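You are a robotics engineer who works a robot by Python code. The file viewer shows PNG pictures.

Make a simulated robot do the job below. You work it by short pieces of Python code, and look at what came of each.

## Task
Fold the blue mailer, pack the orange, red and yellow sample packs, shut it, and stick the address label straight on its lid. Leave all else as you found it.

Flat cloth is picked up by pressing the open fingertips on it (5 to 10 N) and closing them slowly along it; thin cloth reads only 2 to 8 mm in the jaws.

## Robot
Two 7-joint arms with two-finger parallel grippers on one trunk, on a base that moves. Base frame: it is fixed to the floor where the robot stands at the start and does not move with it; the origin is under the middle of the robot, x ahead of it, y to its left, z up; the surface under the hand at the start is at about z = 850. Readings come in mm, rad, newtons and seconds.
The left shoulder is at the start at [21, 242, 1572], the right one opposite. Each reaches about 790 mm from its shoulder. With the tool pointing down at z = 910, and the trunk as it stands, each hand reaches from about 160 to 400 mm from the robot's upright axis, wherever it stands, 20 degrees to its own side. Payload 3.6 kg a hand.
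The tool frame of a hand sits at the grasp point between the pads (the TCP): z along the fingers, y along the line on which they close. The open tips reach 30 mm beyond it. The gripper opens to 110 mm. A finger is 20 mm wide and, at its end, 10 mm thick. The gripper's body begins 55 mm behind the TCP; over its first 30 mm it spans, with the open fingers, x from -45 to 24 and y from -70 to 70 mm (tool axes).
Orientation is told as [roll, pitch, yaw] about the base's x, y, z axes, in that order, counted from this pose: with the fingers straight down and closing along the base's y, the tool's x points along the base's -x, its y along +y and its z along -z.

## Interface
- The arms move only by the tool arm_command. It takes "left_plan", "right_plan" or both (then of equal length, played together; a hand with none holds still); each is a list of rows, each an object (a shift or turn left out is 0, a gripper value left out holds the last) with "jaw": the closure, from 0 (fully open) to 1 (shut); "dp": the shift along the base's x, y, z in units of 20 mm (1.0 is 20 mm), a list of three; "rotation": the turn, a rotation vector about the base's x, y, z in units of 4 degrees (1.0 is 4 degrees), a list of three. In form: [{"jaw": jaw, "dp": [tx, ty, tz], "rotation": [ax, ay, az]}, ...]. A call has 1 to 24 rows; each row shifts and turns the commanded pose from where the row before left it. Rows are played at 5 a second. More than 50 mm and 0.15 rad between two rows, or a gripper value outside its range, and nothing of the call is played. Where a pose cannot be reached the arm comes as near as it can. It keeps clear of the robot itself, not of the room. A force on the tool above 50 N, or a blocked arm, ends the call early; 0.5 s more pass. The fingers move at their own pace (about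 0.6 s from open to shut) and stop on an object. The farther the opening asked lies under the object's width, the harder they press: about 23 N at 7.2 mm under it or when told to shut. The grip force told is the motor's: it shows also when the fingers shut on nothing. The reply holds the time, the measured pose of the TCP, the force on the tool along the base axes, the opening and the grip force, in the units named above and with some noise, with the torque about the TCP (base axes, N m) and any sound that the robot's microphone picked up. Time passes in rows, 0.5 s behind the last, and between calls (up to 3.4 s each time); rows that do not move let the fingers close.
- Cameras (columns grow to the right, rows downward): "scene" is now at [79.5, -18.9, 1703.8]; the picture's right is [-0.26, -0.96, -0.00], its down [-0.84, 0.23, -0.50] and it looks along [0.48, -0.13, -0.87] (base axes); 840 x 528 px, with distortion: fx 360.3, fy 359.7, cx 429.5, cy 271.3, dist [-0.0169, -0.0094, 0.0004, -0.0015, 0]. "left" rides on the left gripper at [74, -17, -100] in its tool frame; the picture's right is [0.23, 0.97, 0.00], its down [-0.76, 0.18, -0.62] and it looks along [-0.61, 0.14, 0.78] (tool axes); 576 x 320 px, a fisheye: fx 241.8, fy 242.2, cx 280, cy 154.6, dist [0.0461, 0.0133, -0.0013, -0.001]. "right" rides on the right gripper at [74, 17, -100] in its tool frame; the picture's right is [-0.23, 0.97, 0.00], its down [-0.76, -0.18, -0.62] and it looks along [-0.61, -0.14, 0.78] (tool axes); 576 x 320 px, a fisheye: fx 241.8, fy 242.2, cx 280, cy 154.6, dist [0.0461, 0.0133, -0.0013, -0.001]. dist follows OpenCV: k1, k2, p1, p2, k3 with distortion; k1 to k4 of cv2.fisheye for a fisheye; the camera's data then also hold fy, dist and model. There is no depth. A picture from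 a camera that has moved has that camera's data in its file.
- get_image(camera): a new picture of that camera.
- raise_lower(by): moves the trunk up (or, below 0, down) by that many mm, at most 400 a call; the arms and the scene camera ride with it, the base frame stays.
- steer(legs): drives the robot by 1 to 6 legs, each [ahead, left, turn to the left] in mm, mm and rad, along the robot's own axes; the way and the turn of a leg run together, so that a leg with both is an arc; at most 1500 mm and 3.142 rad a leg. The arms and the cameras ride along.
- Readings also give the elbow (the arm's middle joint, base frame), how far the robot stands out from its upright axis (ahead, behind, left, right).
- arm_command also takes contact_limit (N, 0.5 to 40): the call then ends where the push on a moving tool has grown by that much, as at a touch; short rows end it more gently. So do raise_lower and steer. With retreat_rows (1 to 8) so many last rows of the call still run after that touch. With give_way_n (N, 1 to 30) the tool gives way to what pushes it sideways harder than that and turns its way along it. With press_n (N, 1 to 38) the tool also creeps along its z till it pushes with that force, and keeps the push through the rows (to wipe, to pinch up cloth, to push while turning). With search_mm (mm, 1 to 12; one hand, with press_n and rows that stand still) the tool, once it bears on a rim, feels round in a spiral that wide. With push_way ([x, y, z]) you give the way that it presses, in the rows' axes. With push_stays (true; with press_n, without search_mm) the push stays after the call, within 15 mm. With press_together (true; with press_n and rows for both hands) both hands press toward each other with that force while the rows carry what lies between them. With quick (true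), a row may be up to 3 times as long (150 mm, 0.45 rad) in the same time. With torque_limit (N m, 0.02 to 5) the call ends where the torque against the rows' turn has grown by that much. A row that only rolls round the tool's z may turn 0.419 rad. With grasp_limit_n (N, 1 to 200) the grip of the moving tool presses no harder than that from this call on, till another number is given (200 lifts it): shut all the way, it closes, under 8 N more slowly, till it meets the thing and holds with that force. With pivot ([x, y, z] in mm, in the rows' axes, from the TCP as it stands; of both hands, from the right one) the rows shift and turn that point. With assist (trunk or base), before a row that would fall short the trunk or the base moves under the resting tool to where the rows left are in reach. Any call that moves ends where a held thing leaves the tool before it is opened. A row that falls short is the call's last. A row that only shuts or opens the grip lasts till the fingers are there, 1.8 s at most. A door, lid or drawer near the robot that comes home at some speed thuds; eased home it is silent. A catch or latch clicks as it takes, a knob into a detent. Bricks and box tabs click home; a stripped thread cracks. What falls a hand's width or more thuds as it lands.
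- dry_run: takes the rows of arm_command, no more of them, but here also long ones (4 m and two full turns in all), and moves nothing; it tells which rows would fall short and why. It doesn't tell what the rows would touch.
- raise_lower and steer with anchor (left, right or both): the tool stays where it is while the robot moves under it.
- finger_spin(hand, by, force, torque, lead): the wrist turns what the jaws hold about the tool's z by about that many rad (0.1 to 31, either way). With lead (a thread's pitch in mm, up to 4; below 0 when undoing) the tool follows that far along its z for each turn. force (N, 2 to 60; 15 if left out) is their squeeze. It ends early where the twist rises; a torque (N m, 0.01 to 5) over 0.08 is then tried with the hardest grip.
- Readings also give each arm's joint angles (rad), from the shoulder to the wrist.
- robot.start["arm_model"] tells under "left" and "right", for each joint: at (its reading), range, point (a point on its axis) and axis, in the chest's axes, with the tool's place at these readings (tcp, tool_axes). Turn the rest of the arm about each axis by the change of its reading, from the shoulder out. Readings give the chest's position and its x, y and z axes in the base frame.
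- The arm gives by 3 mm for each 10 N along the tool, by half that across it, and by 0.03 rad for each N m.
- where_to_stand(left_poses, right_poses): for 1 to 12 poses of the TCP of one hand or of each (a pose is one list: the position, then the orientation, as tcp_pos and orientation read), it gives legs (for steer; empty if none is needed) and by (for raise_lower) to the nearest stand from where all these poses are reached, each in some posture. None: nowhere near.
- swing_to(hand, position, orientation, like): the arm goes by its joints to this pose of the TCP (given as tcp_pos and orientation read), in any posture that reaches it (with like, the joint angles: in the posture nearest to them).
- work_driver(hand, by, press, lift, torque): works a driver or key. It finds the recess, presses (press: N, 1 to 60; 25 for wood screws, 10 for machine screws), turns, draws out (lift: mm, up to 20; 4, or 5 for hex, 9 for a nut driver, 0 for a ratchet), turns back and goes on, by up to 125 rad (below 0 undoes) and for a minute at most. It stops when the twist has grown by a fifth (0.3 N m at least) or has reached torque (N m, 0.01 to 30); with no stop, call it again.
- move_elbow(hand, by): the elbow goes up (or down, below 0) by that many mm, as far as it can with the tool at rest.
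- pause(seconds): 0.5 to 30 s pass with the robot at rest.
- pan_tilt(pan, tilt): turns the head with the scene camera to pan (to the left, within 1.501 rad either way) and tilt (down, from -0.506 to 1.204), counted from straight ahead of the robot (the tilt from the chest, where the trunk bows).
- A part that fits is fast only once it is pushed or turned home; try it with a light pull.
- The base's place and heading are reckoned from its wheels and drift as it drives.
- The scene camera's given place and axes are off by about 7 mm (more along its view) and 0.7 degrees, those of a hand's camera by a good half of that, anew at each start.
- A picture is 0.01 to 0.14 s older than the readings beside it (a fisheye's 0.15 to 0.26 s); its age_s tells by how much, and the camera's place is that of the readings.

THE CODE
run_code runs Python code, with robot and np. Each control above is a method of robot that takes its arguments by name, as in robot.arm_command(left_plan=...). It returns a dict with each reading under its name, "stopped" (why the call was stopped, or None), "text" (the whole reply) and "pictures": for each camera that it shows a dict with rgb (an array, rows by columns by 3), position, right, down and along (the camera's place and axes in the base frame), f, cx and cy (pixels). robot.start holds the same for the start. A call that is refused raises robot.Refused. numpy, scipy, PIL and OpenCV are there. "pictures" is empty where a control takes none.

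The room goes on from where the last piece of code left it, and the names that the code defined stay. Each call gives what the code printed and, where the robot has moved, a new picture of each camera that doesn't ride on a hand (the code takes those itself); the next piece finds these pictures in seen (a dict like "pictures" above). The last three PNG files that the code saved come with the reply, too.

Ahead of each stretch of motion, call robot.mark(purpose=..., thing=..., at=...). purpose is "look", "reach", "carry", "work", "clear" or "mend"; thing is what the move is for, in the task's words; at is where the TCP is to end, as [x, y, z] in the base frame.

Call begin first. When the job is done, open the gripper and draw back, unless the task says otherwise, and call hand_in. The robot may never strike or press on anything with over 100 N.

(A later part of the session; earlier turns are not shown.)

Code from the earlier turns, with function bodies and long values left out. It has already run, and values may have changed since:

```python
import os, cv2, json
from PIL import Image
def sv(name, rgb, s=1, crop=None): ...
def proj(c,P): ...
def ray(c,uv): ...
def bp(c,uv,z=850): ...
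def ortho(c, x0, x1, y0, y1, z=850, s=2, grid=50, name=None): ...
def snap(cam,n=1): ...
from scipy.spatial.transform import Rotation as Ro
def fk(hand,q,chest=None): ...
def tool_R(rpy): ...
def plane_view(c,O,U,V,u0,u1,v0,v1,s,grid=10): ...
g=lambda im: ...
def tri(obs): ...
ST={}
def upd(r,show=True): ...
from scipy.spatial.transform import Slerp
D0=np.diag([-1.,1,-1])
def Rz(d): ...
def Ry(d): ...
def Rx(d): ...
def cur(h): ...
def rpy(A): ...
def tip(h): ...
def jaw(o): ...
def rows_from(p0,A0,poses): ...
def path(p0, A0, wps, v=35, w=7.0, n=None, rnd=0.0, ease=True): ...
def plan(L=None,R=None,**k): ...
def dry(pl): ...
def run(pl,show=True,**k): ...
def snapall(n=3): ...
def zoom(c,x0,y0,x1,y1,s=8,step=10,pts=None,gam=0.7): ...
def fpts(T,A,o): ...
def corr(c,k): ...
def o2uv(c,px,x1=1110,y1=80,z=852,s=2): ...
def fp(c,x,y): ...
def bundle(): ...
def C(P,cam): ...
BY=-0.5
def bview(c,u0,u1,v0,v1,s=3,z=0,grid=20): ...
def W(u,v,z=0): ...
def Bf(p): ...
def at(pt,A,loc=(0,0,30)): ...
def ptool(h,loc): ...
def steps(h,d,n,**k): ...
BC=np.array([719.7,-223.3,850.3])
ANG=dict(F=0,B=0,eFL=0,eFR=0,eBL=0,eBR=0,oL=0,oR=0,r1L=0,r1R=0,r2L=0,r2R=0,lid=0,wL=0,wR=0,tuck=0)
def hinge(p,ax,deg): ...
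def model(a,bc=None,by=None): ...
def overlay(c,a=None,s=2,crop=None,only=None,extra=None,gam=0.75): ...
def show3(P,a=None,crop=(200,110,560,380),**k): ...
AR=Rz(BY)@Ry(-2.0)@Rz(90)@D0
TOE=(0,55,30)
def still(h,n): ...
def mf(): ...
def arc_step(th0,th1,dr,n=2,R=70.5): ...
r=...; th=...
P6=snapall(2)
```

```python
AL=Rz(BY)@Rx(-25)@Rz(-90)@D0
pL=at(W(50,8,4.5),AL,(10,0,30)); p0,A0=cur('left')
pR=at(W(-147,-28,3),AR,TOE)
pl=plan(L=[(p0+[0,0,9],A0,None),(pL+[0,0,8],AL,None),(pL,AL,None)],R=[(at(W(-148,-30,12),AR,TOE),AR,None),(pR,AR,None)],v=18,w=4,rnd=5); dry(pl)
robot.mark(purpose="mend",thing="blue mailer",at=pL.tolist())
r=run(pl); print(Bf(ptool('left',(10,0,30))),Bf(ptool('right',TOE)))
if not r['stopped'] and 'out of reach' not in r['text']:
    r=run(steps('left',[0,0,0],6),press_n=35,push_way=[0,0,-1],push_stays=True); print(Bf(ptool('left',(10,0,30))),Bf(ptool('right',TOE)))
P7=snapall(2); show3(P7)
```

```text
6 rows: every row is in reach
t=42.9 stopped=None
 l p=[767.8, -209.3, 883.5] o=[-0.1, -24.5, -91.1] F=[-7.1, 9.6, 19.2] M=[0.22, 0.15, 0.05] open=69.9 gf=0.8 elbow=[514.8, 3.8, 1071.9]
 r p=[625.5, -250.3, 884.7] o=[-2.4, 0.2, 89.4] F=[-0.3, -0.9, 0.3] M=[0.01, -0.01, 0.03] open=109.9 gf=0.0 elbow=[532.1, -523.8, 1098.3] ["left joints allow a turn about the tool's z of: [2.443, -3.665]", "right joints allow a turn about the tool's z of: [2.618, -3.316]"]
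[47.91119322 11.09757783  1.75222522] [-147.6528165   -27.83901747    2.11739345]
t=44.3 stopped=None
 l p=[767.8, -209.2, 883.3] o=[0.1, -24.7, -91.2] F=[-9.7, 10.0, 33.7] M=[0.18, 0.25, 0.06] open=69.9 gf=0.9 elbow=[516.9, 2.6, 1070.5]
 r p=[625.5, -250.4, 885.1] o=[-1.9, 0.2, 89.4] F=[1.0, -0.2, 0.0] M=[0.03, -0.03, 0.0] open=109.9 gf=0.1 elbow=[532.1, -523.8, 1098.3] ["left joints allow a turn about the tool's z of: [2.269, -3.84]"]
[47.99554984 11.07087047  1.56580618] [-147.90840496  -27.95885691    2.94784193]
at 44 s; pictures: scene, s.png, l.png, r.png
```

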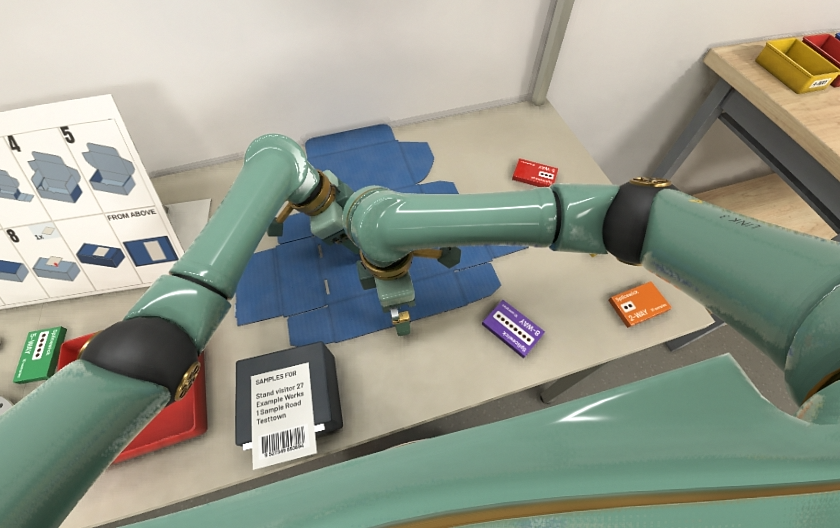

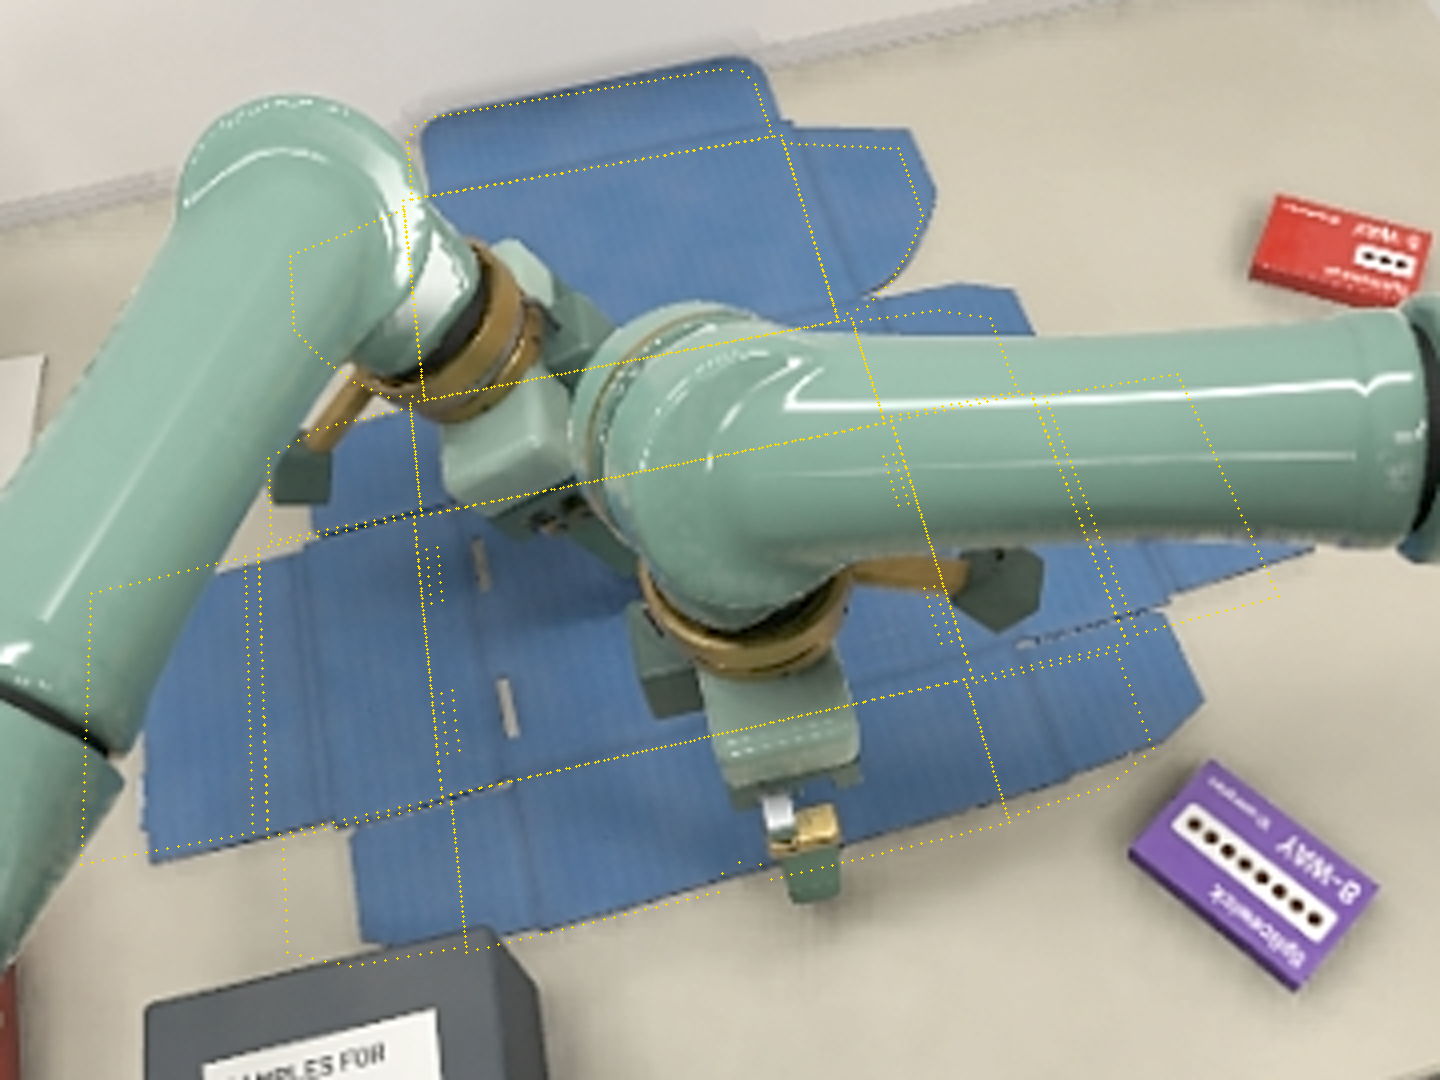

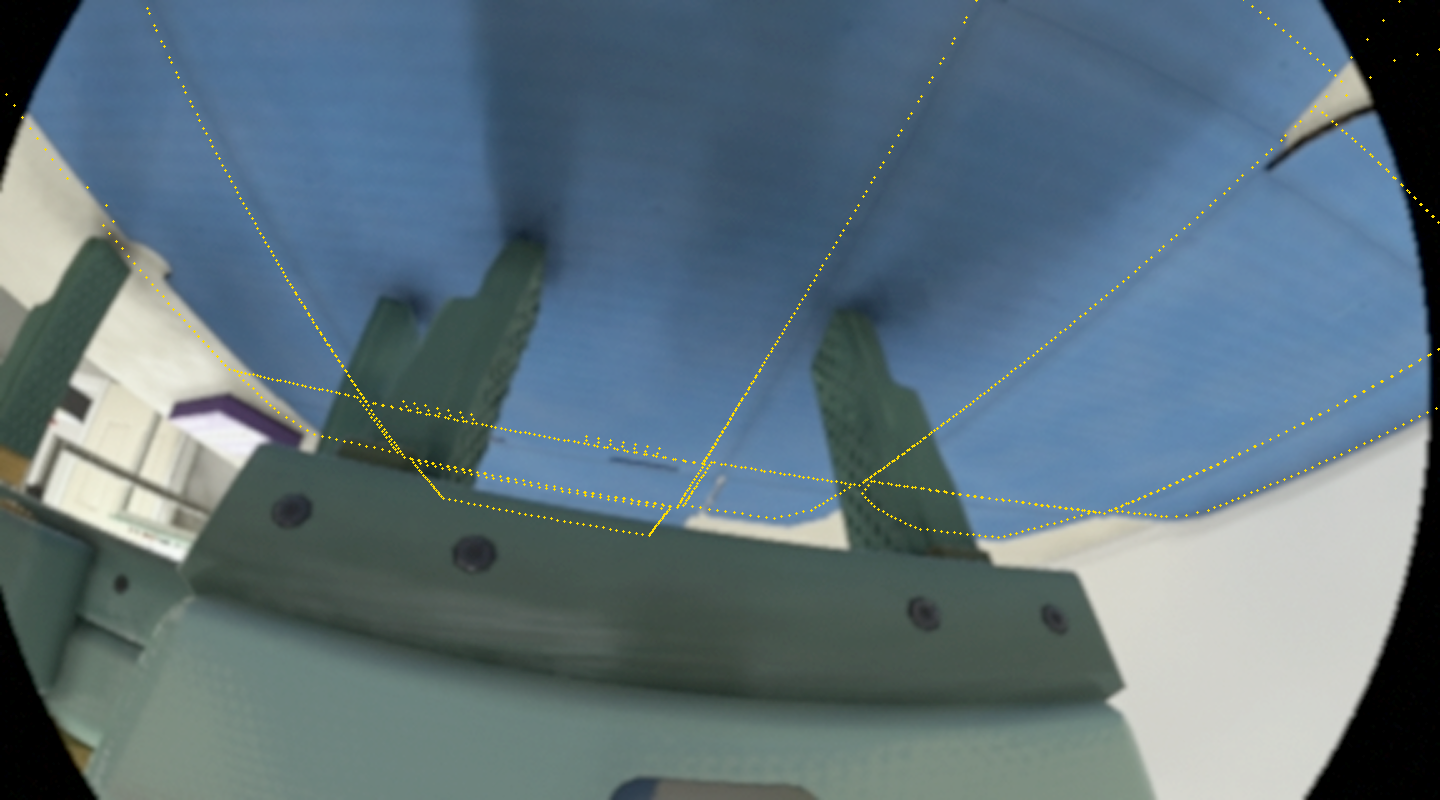

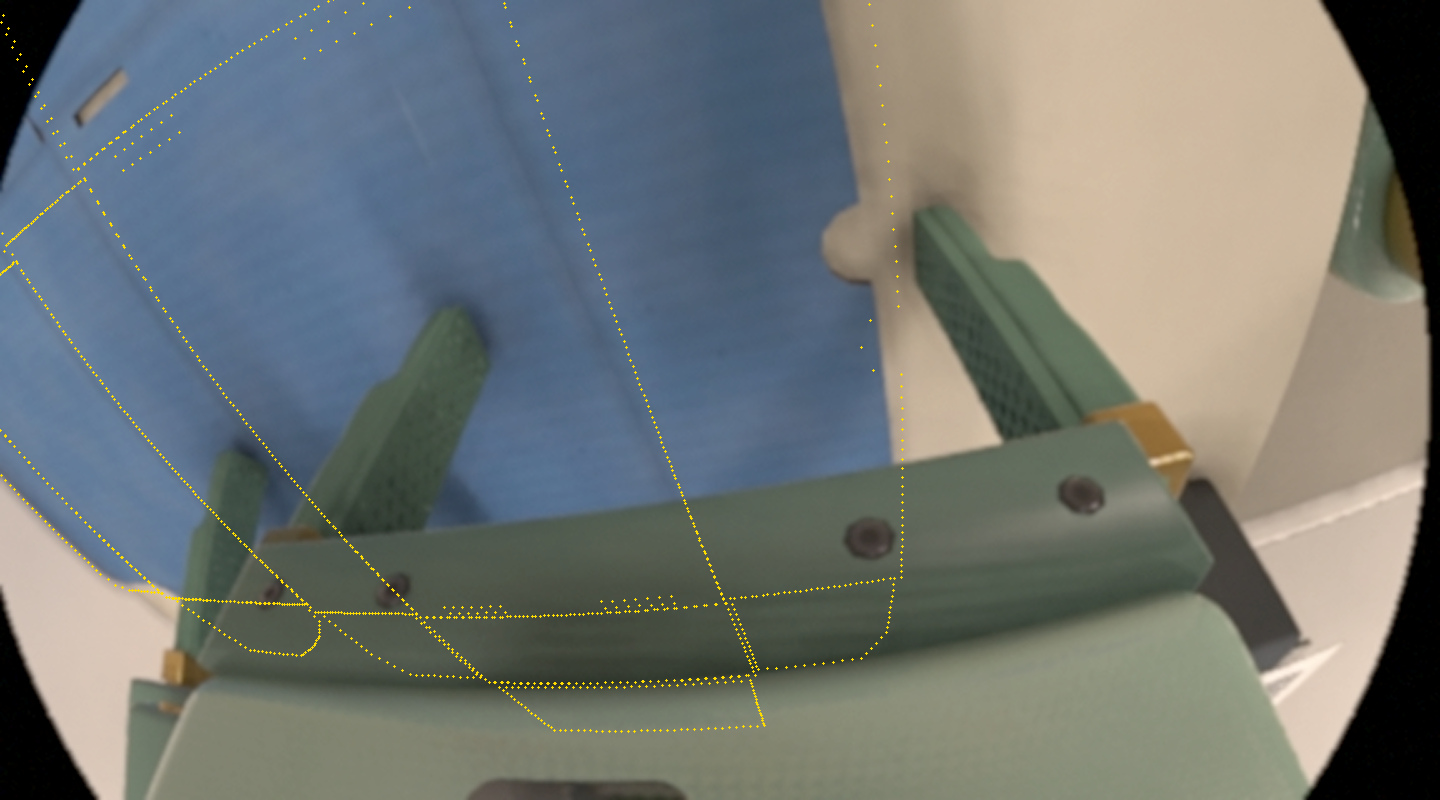

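```python
from scipy.optimize import minimize
def masks(c):
    im=c['rgb'].astype(float); R,G,B=im[...,0],im[...,1],im[...,2]; s=R+G+B+1
    blue=((B-R)/s>0.10)&(B>G*1.08)&(G>R*1.05)
    bg=(~blue)&(R>=G*0.97)&(R>=B*0.97)&(s>300)&((R-B)/s<0.17)
    return blue,bg
def render(c,m,ss=3):
    h,w=c['rgb'].shape[:2]; im=np.zeros((h*ss,w*ss),np.uint8)
    for val,sel in((255,[n for n in m if n[0]!='s']),):
        for n in sel:
            P=m[n]; Q=np.vstack([np.linspace(P[i],P[(i+1)%len(P)],2 if c['model']!='fisheye' else 8,endpoint=False) for i in range(len(P))])
            uv=(proj(c,Q)+0.5)*ss-0.5
            cv2.fillPoly(im,[np.round(uv*16).astype(np.int32)],val,shift=4)
    return cv2.resize(im,(w,h),interpolation=cv2.INTER_AREA)/255.
def autofit(P,keys=(),pose=True,cams=('scene','left','right'),step=3,setit=True):
    global BC,BY
    cs=[C(P,c) for c in cams]; ms=[masks(c) for c in cs]
    def unpack(x):
        a=dict(ANG); a.update({k:ANG[k]+2*v for k,v in zip(keys,x[3 if pose else 0:])})
        return (a,BC+[x[0],x[1],0],BY+x[2]*0.4) if pose else (a,BC,BY)
    def cost(x):
        m=model(*unpack(x)); e=0
        for c,(b,g_) in zip(cs,ms):
            r=render(c,m,2); e+=((1-r)[b].sum()+r[g_].sum())*(1 if c['model']!='fisheye' else 0.25)
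        return e
    n=len(keys)+(3 if pose else 0)
    s=minimize(cost,np.zeros(n),method='Nelder-Mead',options=dict(initial_simplex=np.vstack([np.zeros(n),step*np.eye(n)]),xatol=0.1,fatol=0.5,maxfev=120*n))
    a,bc,by=unpack(s.x); print('fit',bc.round(1),round(by,2),{k:round(a[k],1) for k in keys},round(s.fun))
    if setit: ANG.update(a); BC,BY=bc,by
import time; t=time.time()
BC=np.array([728,-246,850.3]); BY=2.5
autofit(P7); print(time.time()-t); show3(P7)
```

```text
fit [ 725.9 -245.8  850.3] 2.31 {} 2145
1.8407683372497559
at 44 s; pictures: s.png, l.png, r.png
```

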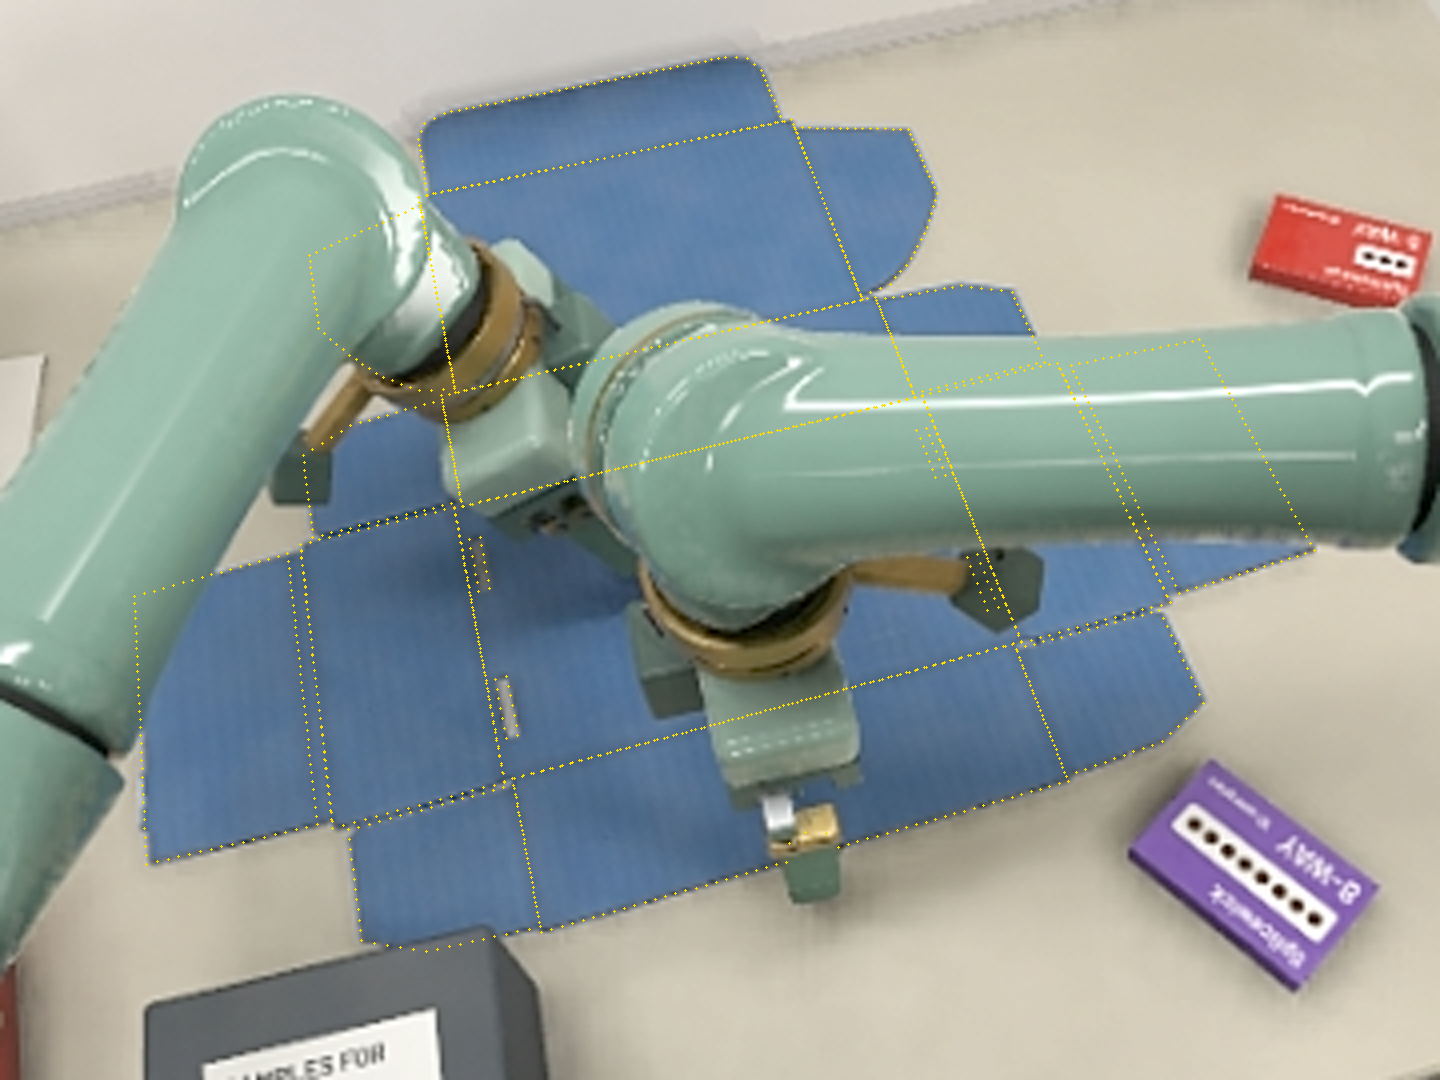

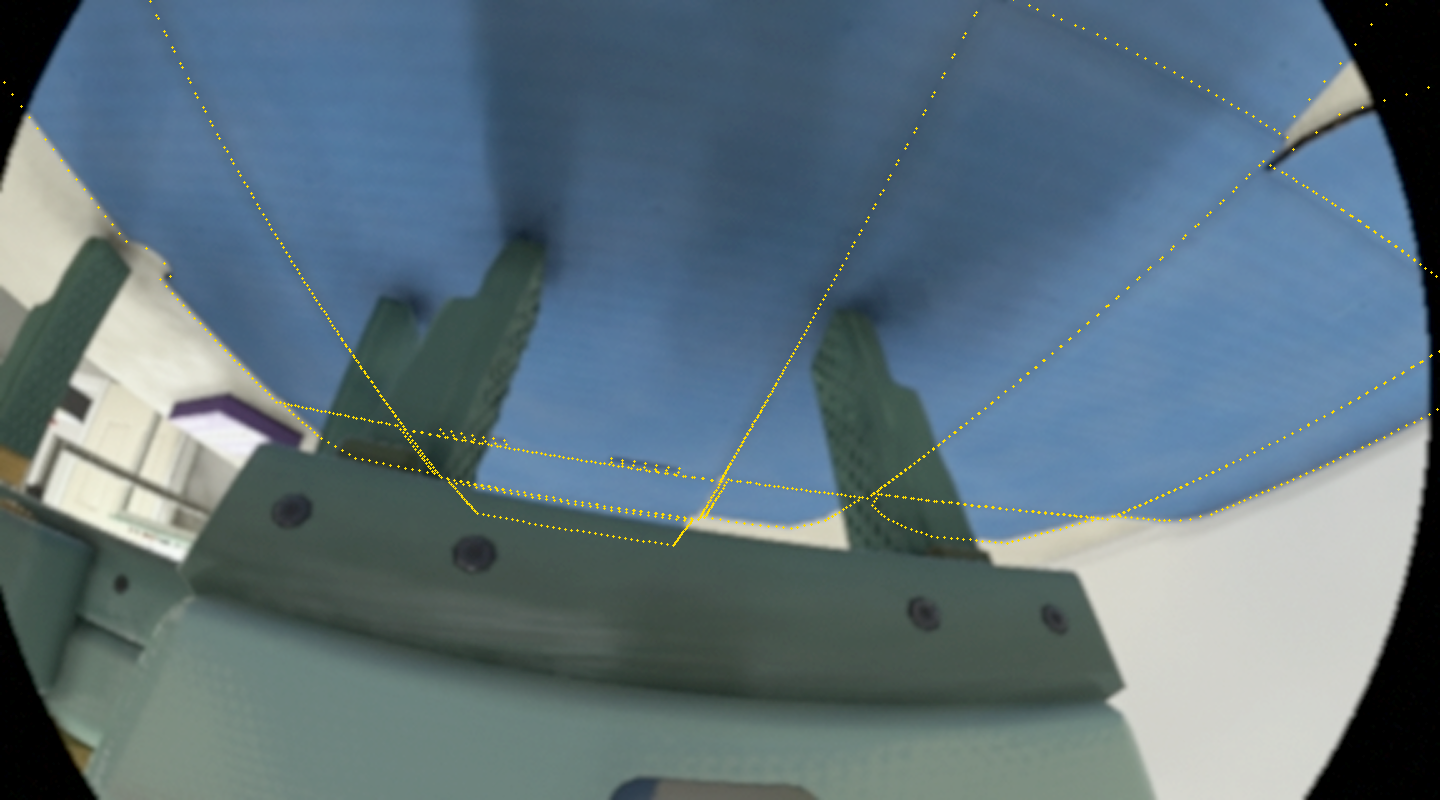

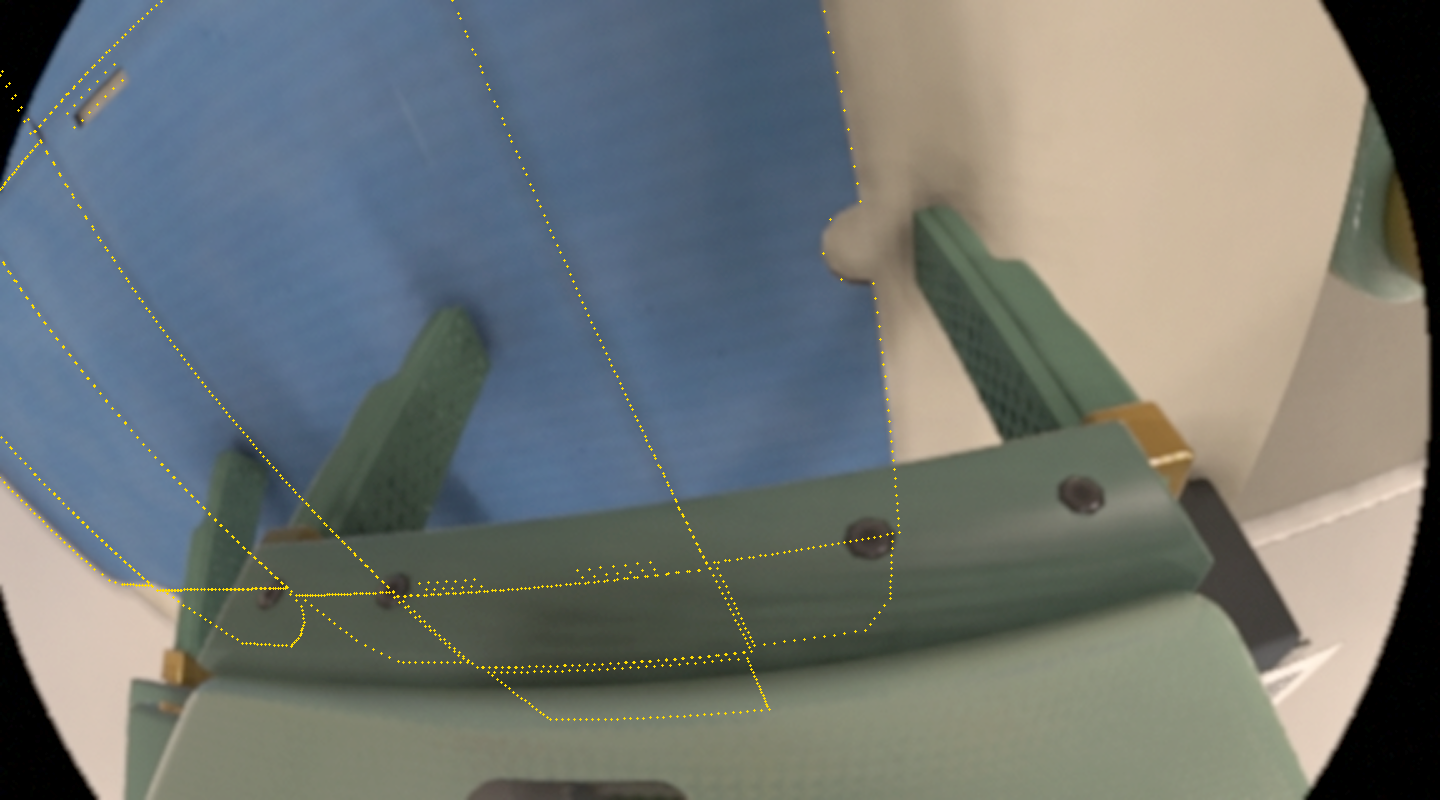

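```python
CMD={}
def est_cmd(h):
    p,A=cur(h); F=np.array(ST[h+'_contact_force'],float); M=np.array(ST[h+'_moment'],float)
    if np.linalg.norm(F)<2.5: CMD[h]=(p,A); return
    z=A[:,2]; fz=(F@z)*z; CMD[h]=(p-0.3*fz-0.15*(F-fz),Ro.from_rotvec(-0.03*M).as_matrix()@A)
for h in('left','right'): est_cmd(h)
def plan(L=None,R=None,**k):
    ps={h:path(*CMD[h],w,**k) for h,w in(('left',L),('right',R)) if w is not None}
    if len(ps)==2:
        k2=dict(k);k2['n']=max(len(p) for p in ps.values())
        ps={h:path(*CMD[h],w,**k2) for h,w in(('left',L),('right',R))}
    return {h+'_plan':rows_from(*CMD[h],p) for h,p in ps.items()}
def upd(r,show=True):
    for k in('left_mean force','right_mean force'): ST.pop(k,None)
    ST.update({k:v for k,v in r.items() if k not in('pictures','text')})
    known=('clock','left_','right_','trunk travel','robot x','stands out','chest ','head pan','left joints allow','right joints allow','stopped in')
    ex=[l for l in r['text'].split('\n') if not l.startswith(known)]
    if show:
        s='t=%s stopped=%s'%(r.get('clock'),r.get('stopped'))
        for h in('left','right'):
            if h+'_tcp_pos' in r: s+='\n %s p=%s o=%s F=%s M=%s open=%s gf=%s elbow=%s'%(h[0],r[h+'_tcp_pos'],np.degrees(r[h+'_orientation']).round(1).tolist(),r.get(h+'_mean force',r[h+'_contact_force']),r[h+'_moment'],r[h+'_opening'],r[h+'_finger_force'],r[h+'_elbow'])
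        print(s,ex)
    elif ex: print('!!',ex)
    return r
def run(pl,show=True,**k):
    n=len(next(iter(pl.values()))); m=int(np.ceil(n/24)); sz=int(np.ceil(n/m))
    for i in range(0,n,sz):
        part={a:b[i:i+sz] for a,b in pl.items()}
        r=robot.arm_command(**part,**k)
        bad=bool(r['stopped']) or 'out of reach' in r['text']
        upd(r,show or bad)
        for a,rows in part.items():
            h=a[:-5]
            if bad or 'press_n' in k or 'give_way_n' in k or 'pivot' in k: est_cmd(h)
            else:
                p,A=CMD[h]
                for w in rows:
                    p=p+20*np.array(w.get('dp',[0,0,0]),float); A=Ro.from_rotvec(np.radians(4*np.array(w.get('rotation',[0,0,0]),float))).as_matrix()@A
                pm,Am=cur(h)
                if np.linalg.norm(ST[h+'_contact_force'])<1.8 and np.linalg.norm(p-pm)<30: p=(p+pm)/2 if np.linalg.norm(p-pm)<3 else pm; A=Slerp([0,1],Ro.from_matrix([A,Am]))([0.5])[0].as_matrix()
                CMD[h]=(p,A)
        r['bad']=bad
        if bad: break
    return r
def hold(pl,n=3): return {k:v+[{} for i in range(n)] for k,v in pl.items()}
def Fb(h): return Rz(-BY)@np.array(ST.get(h+'_mean force',ST[h+'_contact_force']),float)
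robot.mark(purpose="work",thing="blue mailer",at=ST['left_tcp_pos'])
r=run(hold(steps('left',[-1.6,0.7,0],2),1),press_n=35,push_way=[0,0,-1],push_stays=True)
AR=Rz(BY)@Ry(-2.0)@Rz(90)@D0
robot.mark(purpose="reach",thing="blue mailer front wall",at=at(W(-146,-24,0),AR,TOE).tolist())
r=run(hold(plan(R=[(at(W(-149,-24,3),AR,TOE),AR,None),(at(W(-147,-24,-0.8),AR,TOE),AR,None)],v=8)));print(Bf(ptool('right',TOE)))
for i in range(3):
    if Fb('right')[2]>1.5: break
    r=run(hold(steps('right',[0,0,-0.7],1)),show=False); print(Fb('right').round(1))
robot.mark(purpose="work",thing="blue mailer front wall",at=at(W(-143,-24,0),AR,TOE).tolist())
r=run(hold(steps('right',Rz(BY)@[1.5,0,0],4)));print(Bf(ptool('right',TOE)))
P6=snapall(2); Image.fromarray(zoom(P6['right'],300,40,440,180,6)).save('r.png')
```

```text
t=45.1 stopped=None
 l p=[767.8, -209.1, 883.3] o=[0.2, -24.8, -91.2] F=[-2.0, 7.5, 34.1] M=[0.12, 0.39, -0.03] open=69.9 gf=1.2 elbow=[515.1, 4.8, 1067.4]
 r p=[626.7, -250.0, 886.2] o=[-1.9, 0.2, 89.4] F=[0.0, -0.1, -0.2] M=[-0.03, 0.0, -0.03] open=109.9 gf=0.0 elbow=[532.1, -523.8, 1098.3] []
t=46.8 stopped=None
 l p=[767.8, -209.1, 883.3] o=[0.0, -25.0, -91.0] F=[-0.2, 7.32, 32.83] M=[0.12, 0.3, 0.0] open=69.9 gf=0.6 elbow=[518.6, 4.7, 1069.6]
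 r p=[634.7, -274.2, 880.6] o=[-1.6, 0.3, 92.6] F=[-2.16, -1.33, 4.14] M=[-0.07, 0.28, 0.1] open=109.9 gf=0.0 elbow=[530.2, -543.4, 1102.4] []
[-146.37071427  -25.15089506   -1.22764545]
t=48.3 stopped=None
 l p=[767.8, -209.1, 883.3] o=[0.1, -25.0, -91.2] F=[1.46, 7.77, 33.7] M=[0.11, 0.37, -0.04] open=69.9 gf=1.6 elbow=[518.6, 4.7, 1069.6]
 r p=[637.1, -273.0, 880.8] o=[-1.4, 0.3, 92.8] F=[-8.95, -4.14, 5.33] M=[-0.06, 0.37, 0.1] open=109.9 gf=0.2 elbow=[528.6, -543.3, 1099.8] []
[-144.0161739   -24.29672236   -0.86491769]
at 48 s; pictures: scene, r.png
```

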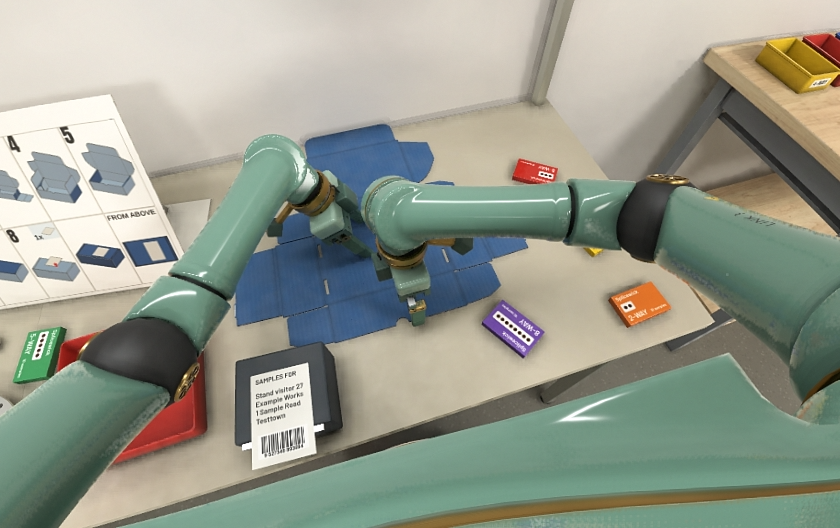

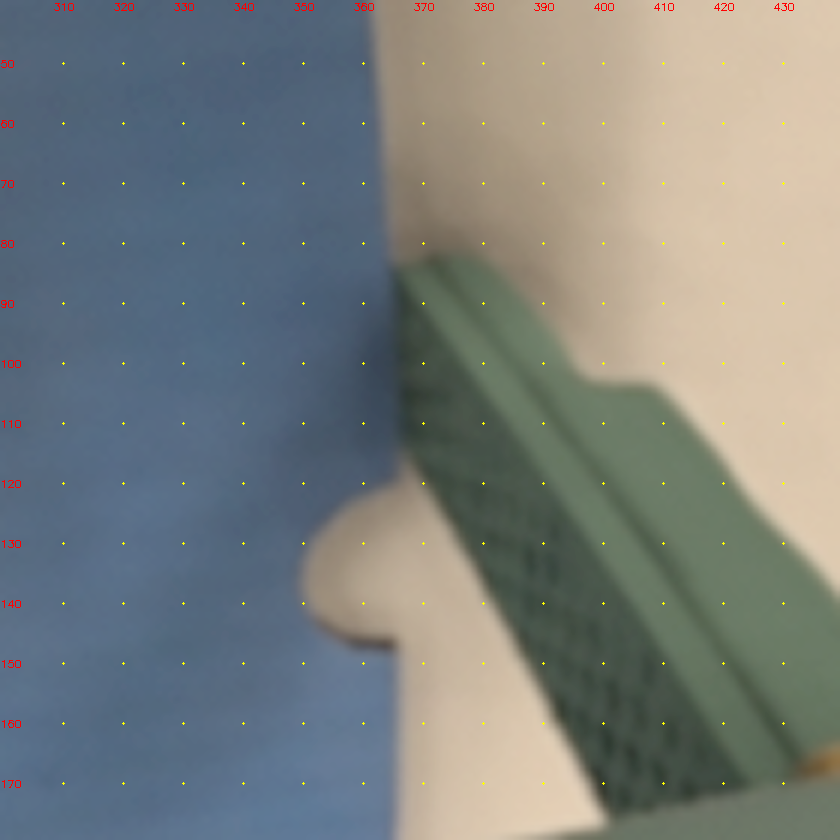

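```python
def stateF():
    t=Bf(ptool('right',TOE)); th=np.degrees(np.arctan2(t[2]+0.3,-74-t[0])); a=np.radians(th); f=Fb('right')
    N=-f[0]*np.cos(a)+f[2]*np.sin(a); T=-(f[0]*np.sin(a)+f[2]*np.cos(a))
    print('th %.1f r %.1f N %.1f T %.1f'%(th,np.hypot(t[2],t[0]+74),N,T),t.round(1),f.round(1),Fb('left').round(1)); return th,N,T
robot.mark(purpose="work",thing="blue mailer front wall",at=at(W(-120,-24,54),AR,TOE).tolist())
rows=steps('right',Rz(BY)@[1.5,0,0.3],2)['right_plan']+[{'dp':[0.01,0,1.5/20]}]+arc_step(0,7,0.3,2)
r=run({'right_plan':rows+[{},{}]},show=False)
thc=7
for d in [6,6,7,8,10,0]:
    th,N,T=stateF()
    if N<5 or d==0 or r['bad']: break
    dr=float(np.clip((min(24,max(15,2.5*(T+ (2 if thc<25 else 0))))-N)*0.4,-1,2.5))
    r=run({'right_plan':arc_step(thc,thc+d,dr,R=66)+[{},{}]},show=False); thc+=d
P8=snapall(2); sv('l.png',P8['left']['rgb'],2); sv('r.png',P8['right']['rgb'],2)
```

```text
th 8.5 r 70.0 N 14.5 T 3.2 [-143.2  -26.    10. ] [-14.8  -2.2  -1. ] [ 2.2  7.8 33.1]
th 13.6 r 68.5 N 14.8 T 4.2 [-140.6  -24.6   15.8] [-15.4  -2.4  -0.6] [ 2.2  7.7 33. ]
th 18.9 r 69.1 N 15.0 T 5.4 [-139.5  -24.9   22.2] [-15.9  -2.1  -0.2] [ 2.7  7.  33.4]
th 26.0 r 69.5 N 17.2 T 4.9 [-136.6  -25.2   30.2] [-17.6  -3.3   3.1] [ 3.6  7.  32.6]
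th 36.9 r 63.1 N 5.7 T 2.2 [-124.6  -24.5   37.7] [-5.9 -1.2  1.7] [-1.2  7.9 37.2]
th 47.2 r 62.7 N -0.2 T 0.5 [-116.7  -24.9   45.9] [-0.2 -0.1 -0.5] [-2.2  6.7 35.3]
at 55 s; pictures: scene, l.png, r.png
```

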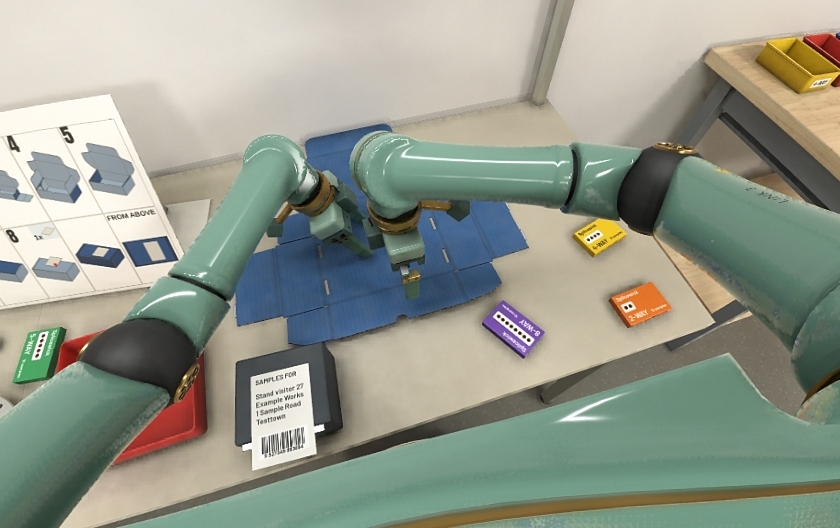

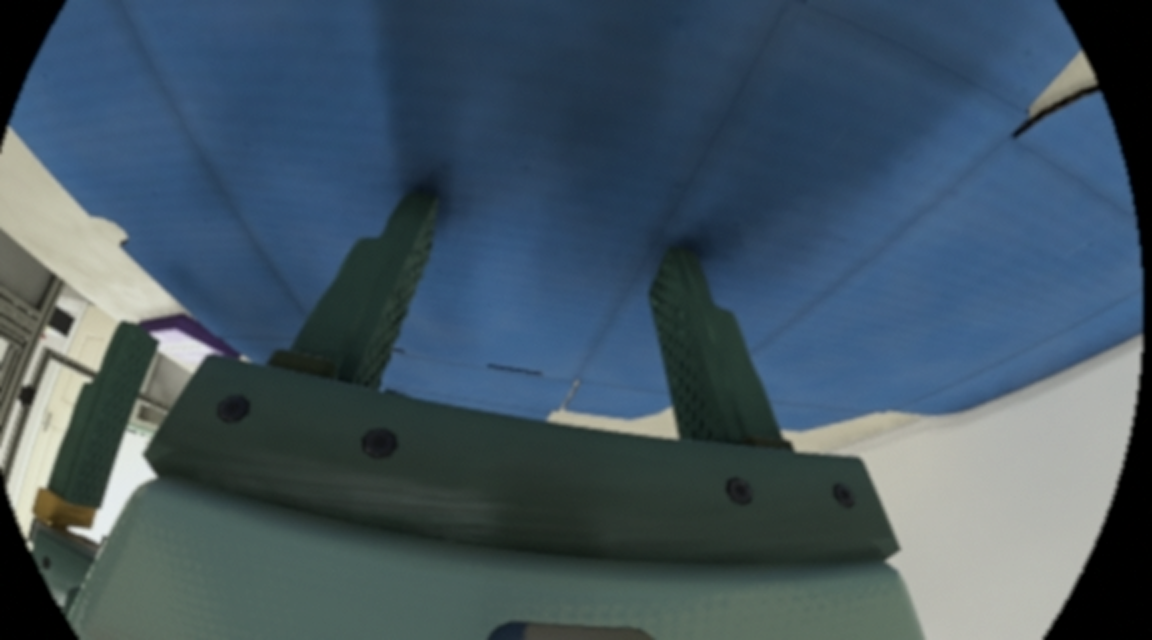

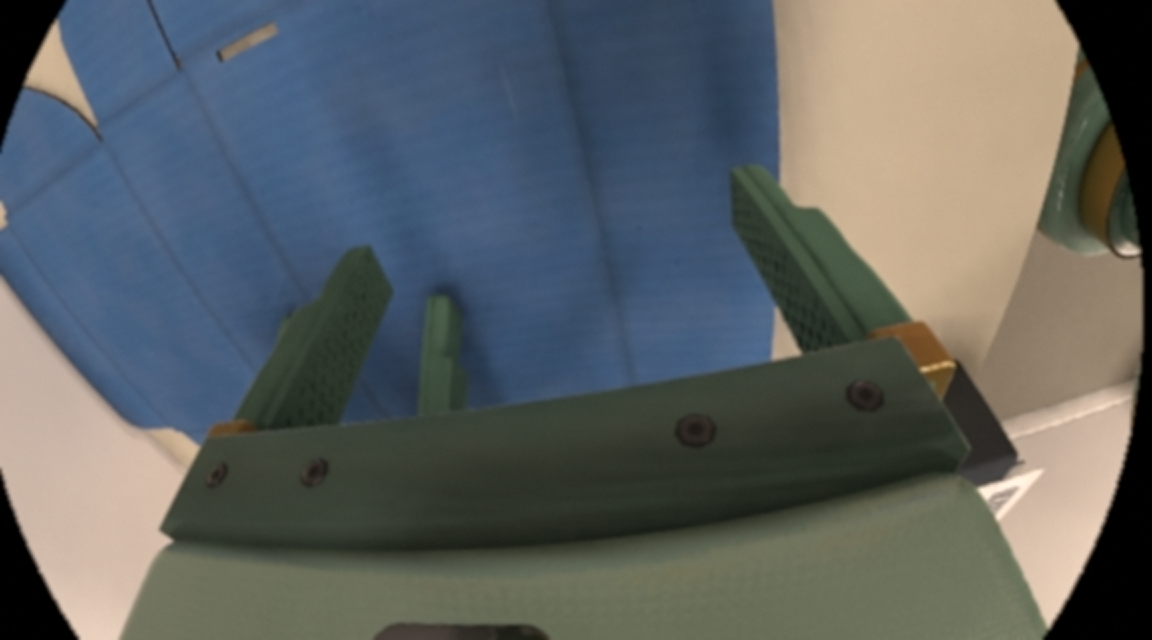

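```python
ANG['F']=10; autofit(P8,['F']); show3(P8)
```

```text
fit [ 726.3 -246.9  850.3] 2.34 {'F': np.float64(8.4)} 2239
at 55 s; pictures: s.png, l.png, r.png
```

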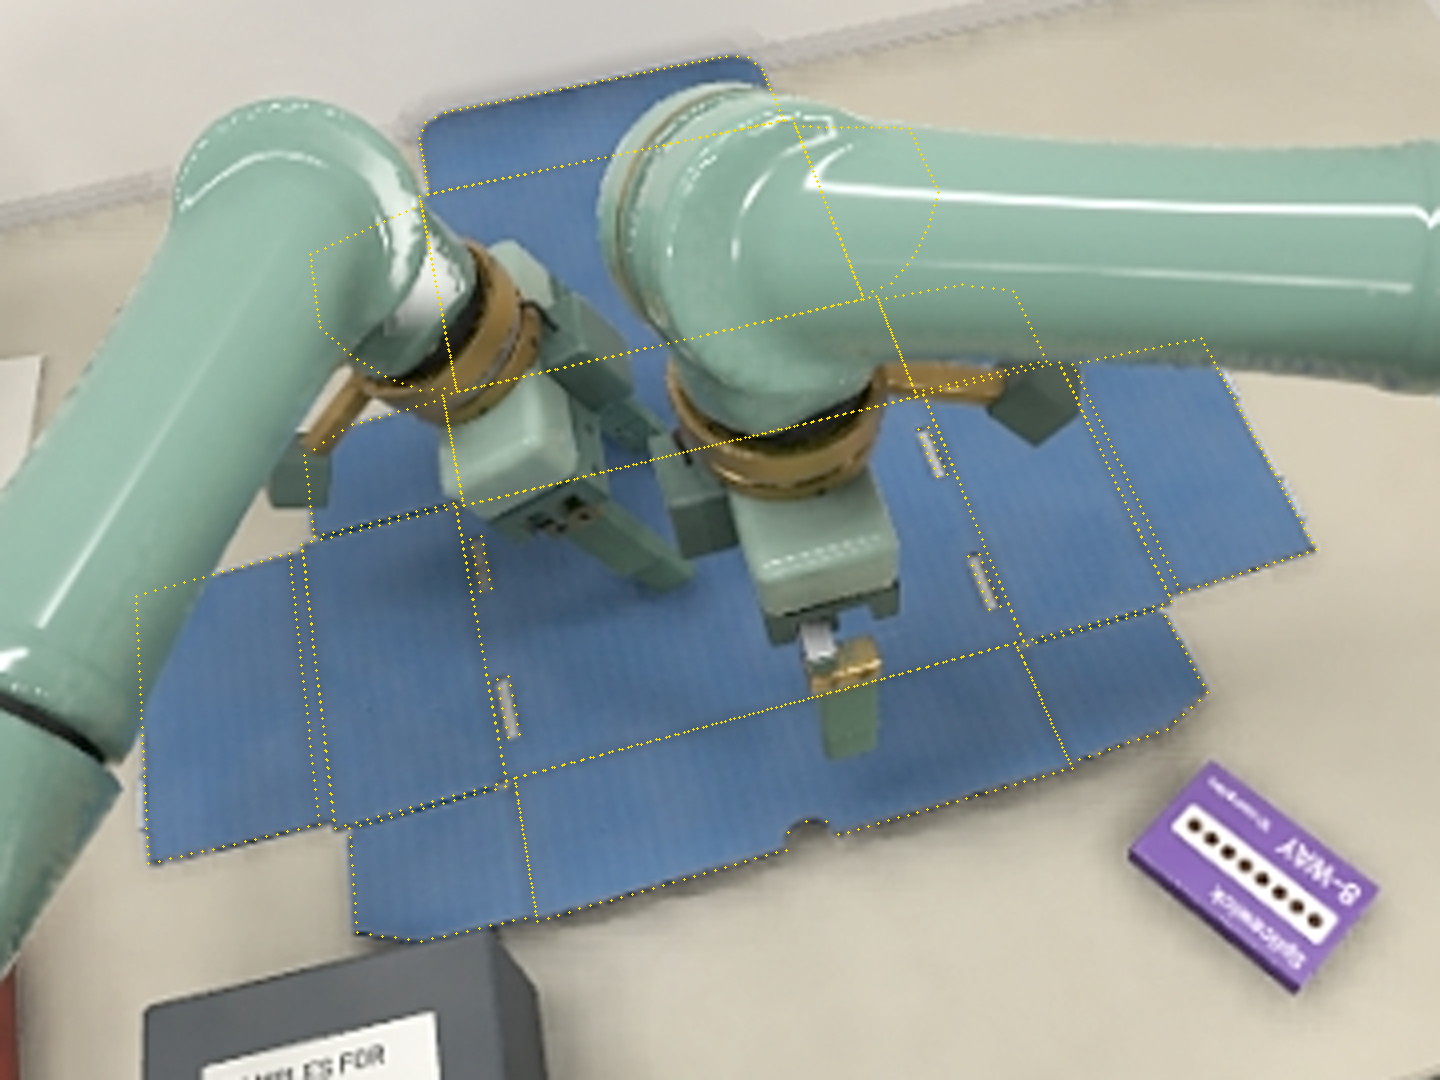

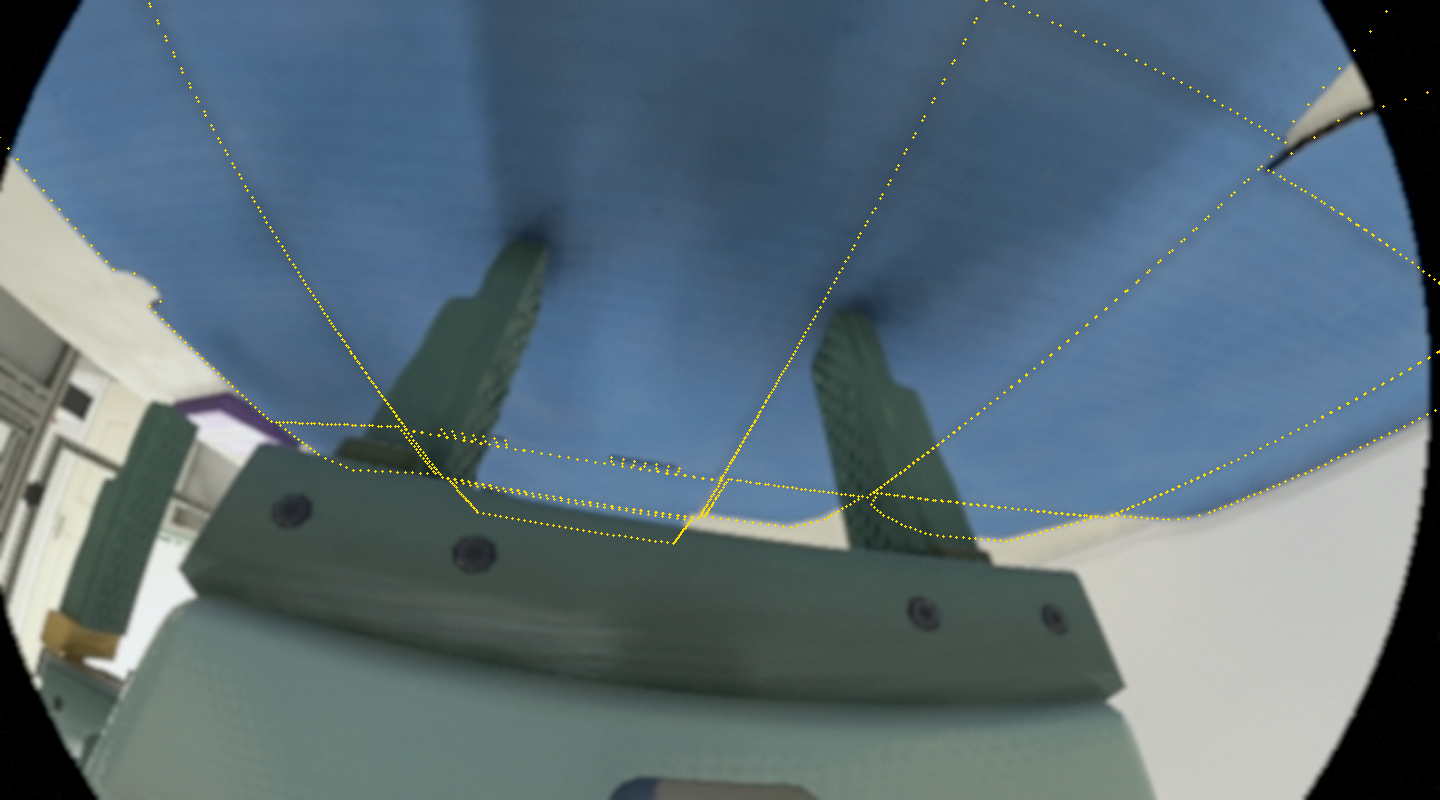

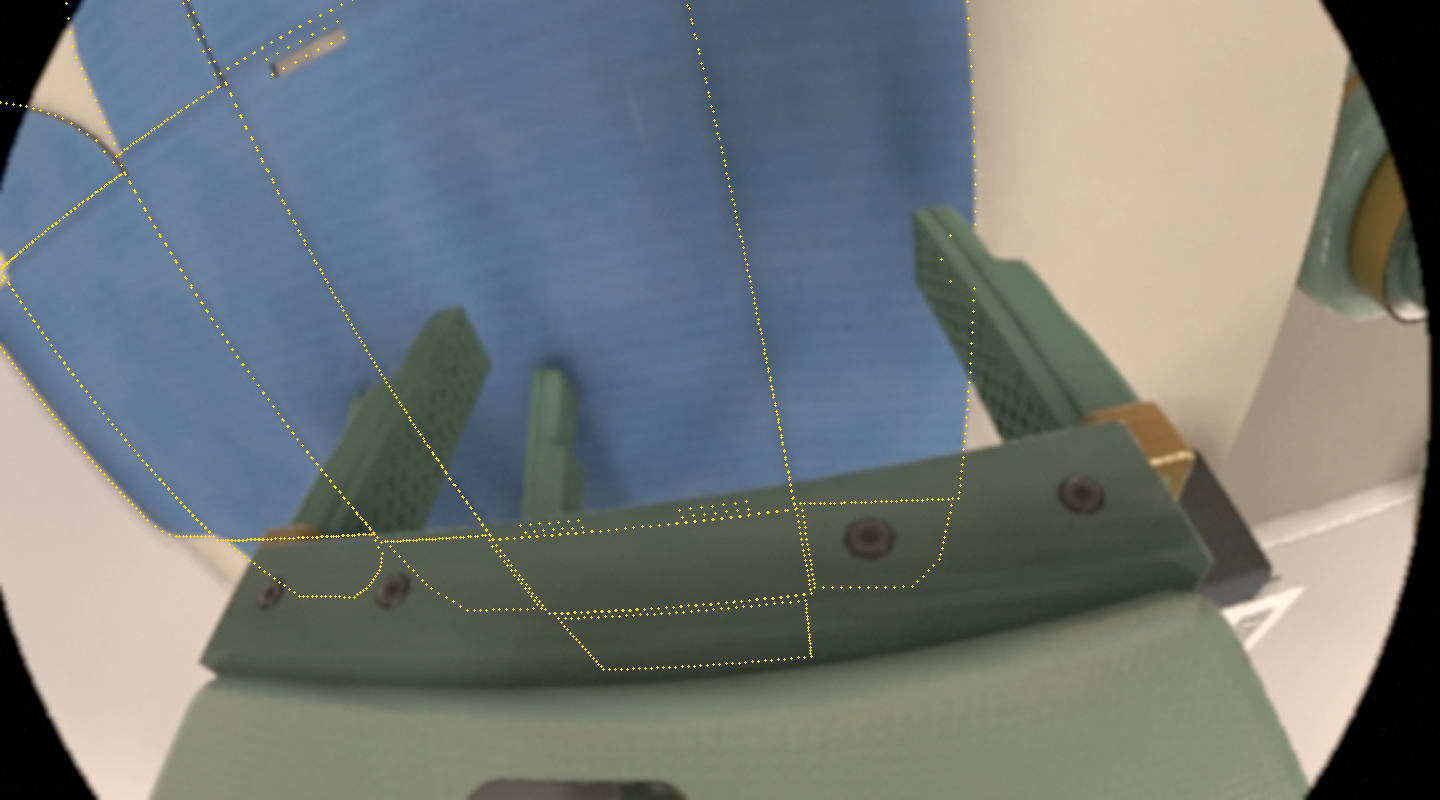

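```python
def AF(al): return Rz(BY)@Ry(-al)@Rz(90)@D0
def ramp_toe(th,al,s,R=70.5):
    # toe in (radial-out horizontal h, z) from the crease, edge resting s above the toe
    t=np.radians(th); e=np.array([R*np.cos(t)+1.0*np.sin(t),1+R*np.sin(t)-1.0*np.cos(t)])
    if th+al<90: return e-s*np.array([np.sin(np.radians(al)),np.cos(np.radians(al))])
    return e-s*np.array([np.cos(t),np.sin(t)])
A=AF(33); v=-26
pl=plan(R=[(at(W(-150,v,30),AF(20),TOE),AF(20),None),(at(W(-151,v,8.5),A,TOE),A,None),(at(W(-145,v,6.8),A,TOE),A,None)],v=14,w=5,rnd=4)
poses=[]
for th,s in [(9,4.5),(13,5),(18,6),(24,8),(31,11),(39,14),(48,16),(57,17),(67,17),(77,16),(87,15),(96,14),(104,13),(110,13),(114,13)]:
    h,z=ramp_toe(th,33,s); poses.append((at(W(-74-h,v,z),A,TOE),A,None))
pl2={'right_plan':rows_from(at(W(-145,v,6.8),A,TOE),A,poses)}
dry({'right_plan':pl['right_plan']+pl2['right_plan']})
robot.mark(purpose="reach",thing="blue mailer front wall",at=at(W(-145,v,6.8),A,TOE).tolist())
r=run(pl); print(Bf(ptool('right',TOE)))
P8=snapall(1); sv('l.png',P8['left']['rgb'],2); sv('r.png',P8['right']['rgb'],2)
```

```text
23 rows: every row is in reach
t=56.9 stopped=None
 l p=[767.8, -209.2, 883.3] o=[0.1, -25.0, -91.2] F=[-1.8, 5.9, 34.9] M=[0.09, 0.36, 0.03] open=69.9 gf=0.8 elbow=[514.8, 7.2, 1067.3]
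 r p=[613.1, -277.2, 910.5] o=[-32.8, -0.2, 92.4] F=[-0.1, -0.7, 0.0] M=[0.03, 0.04, 0.01] open=109.9 gf=0.0 elbow=[507.7, -572.4, 1088.3] []
[-144.32337245  -25.43752978    5.17354885]
at 57 s; pictures: scene, l.png, r.png
```

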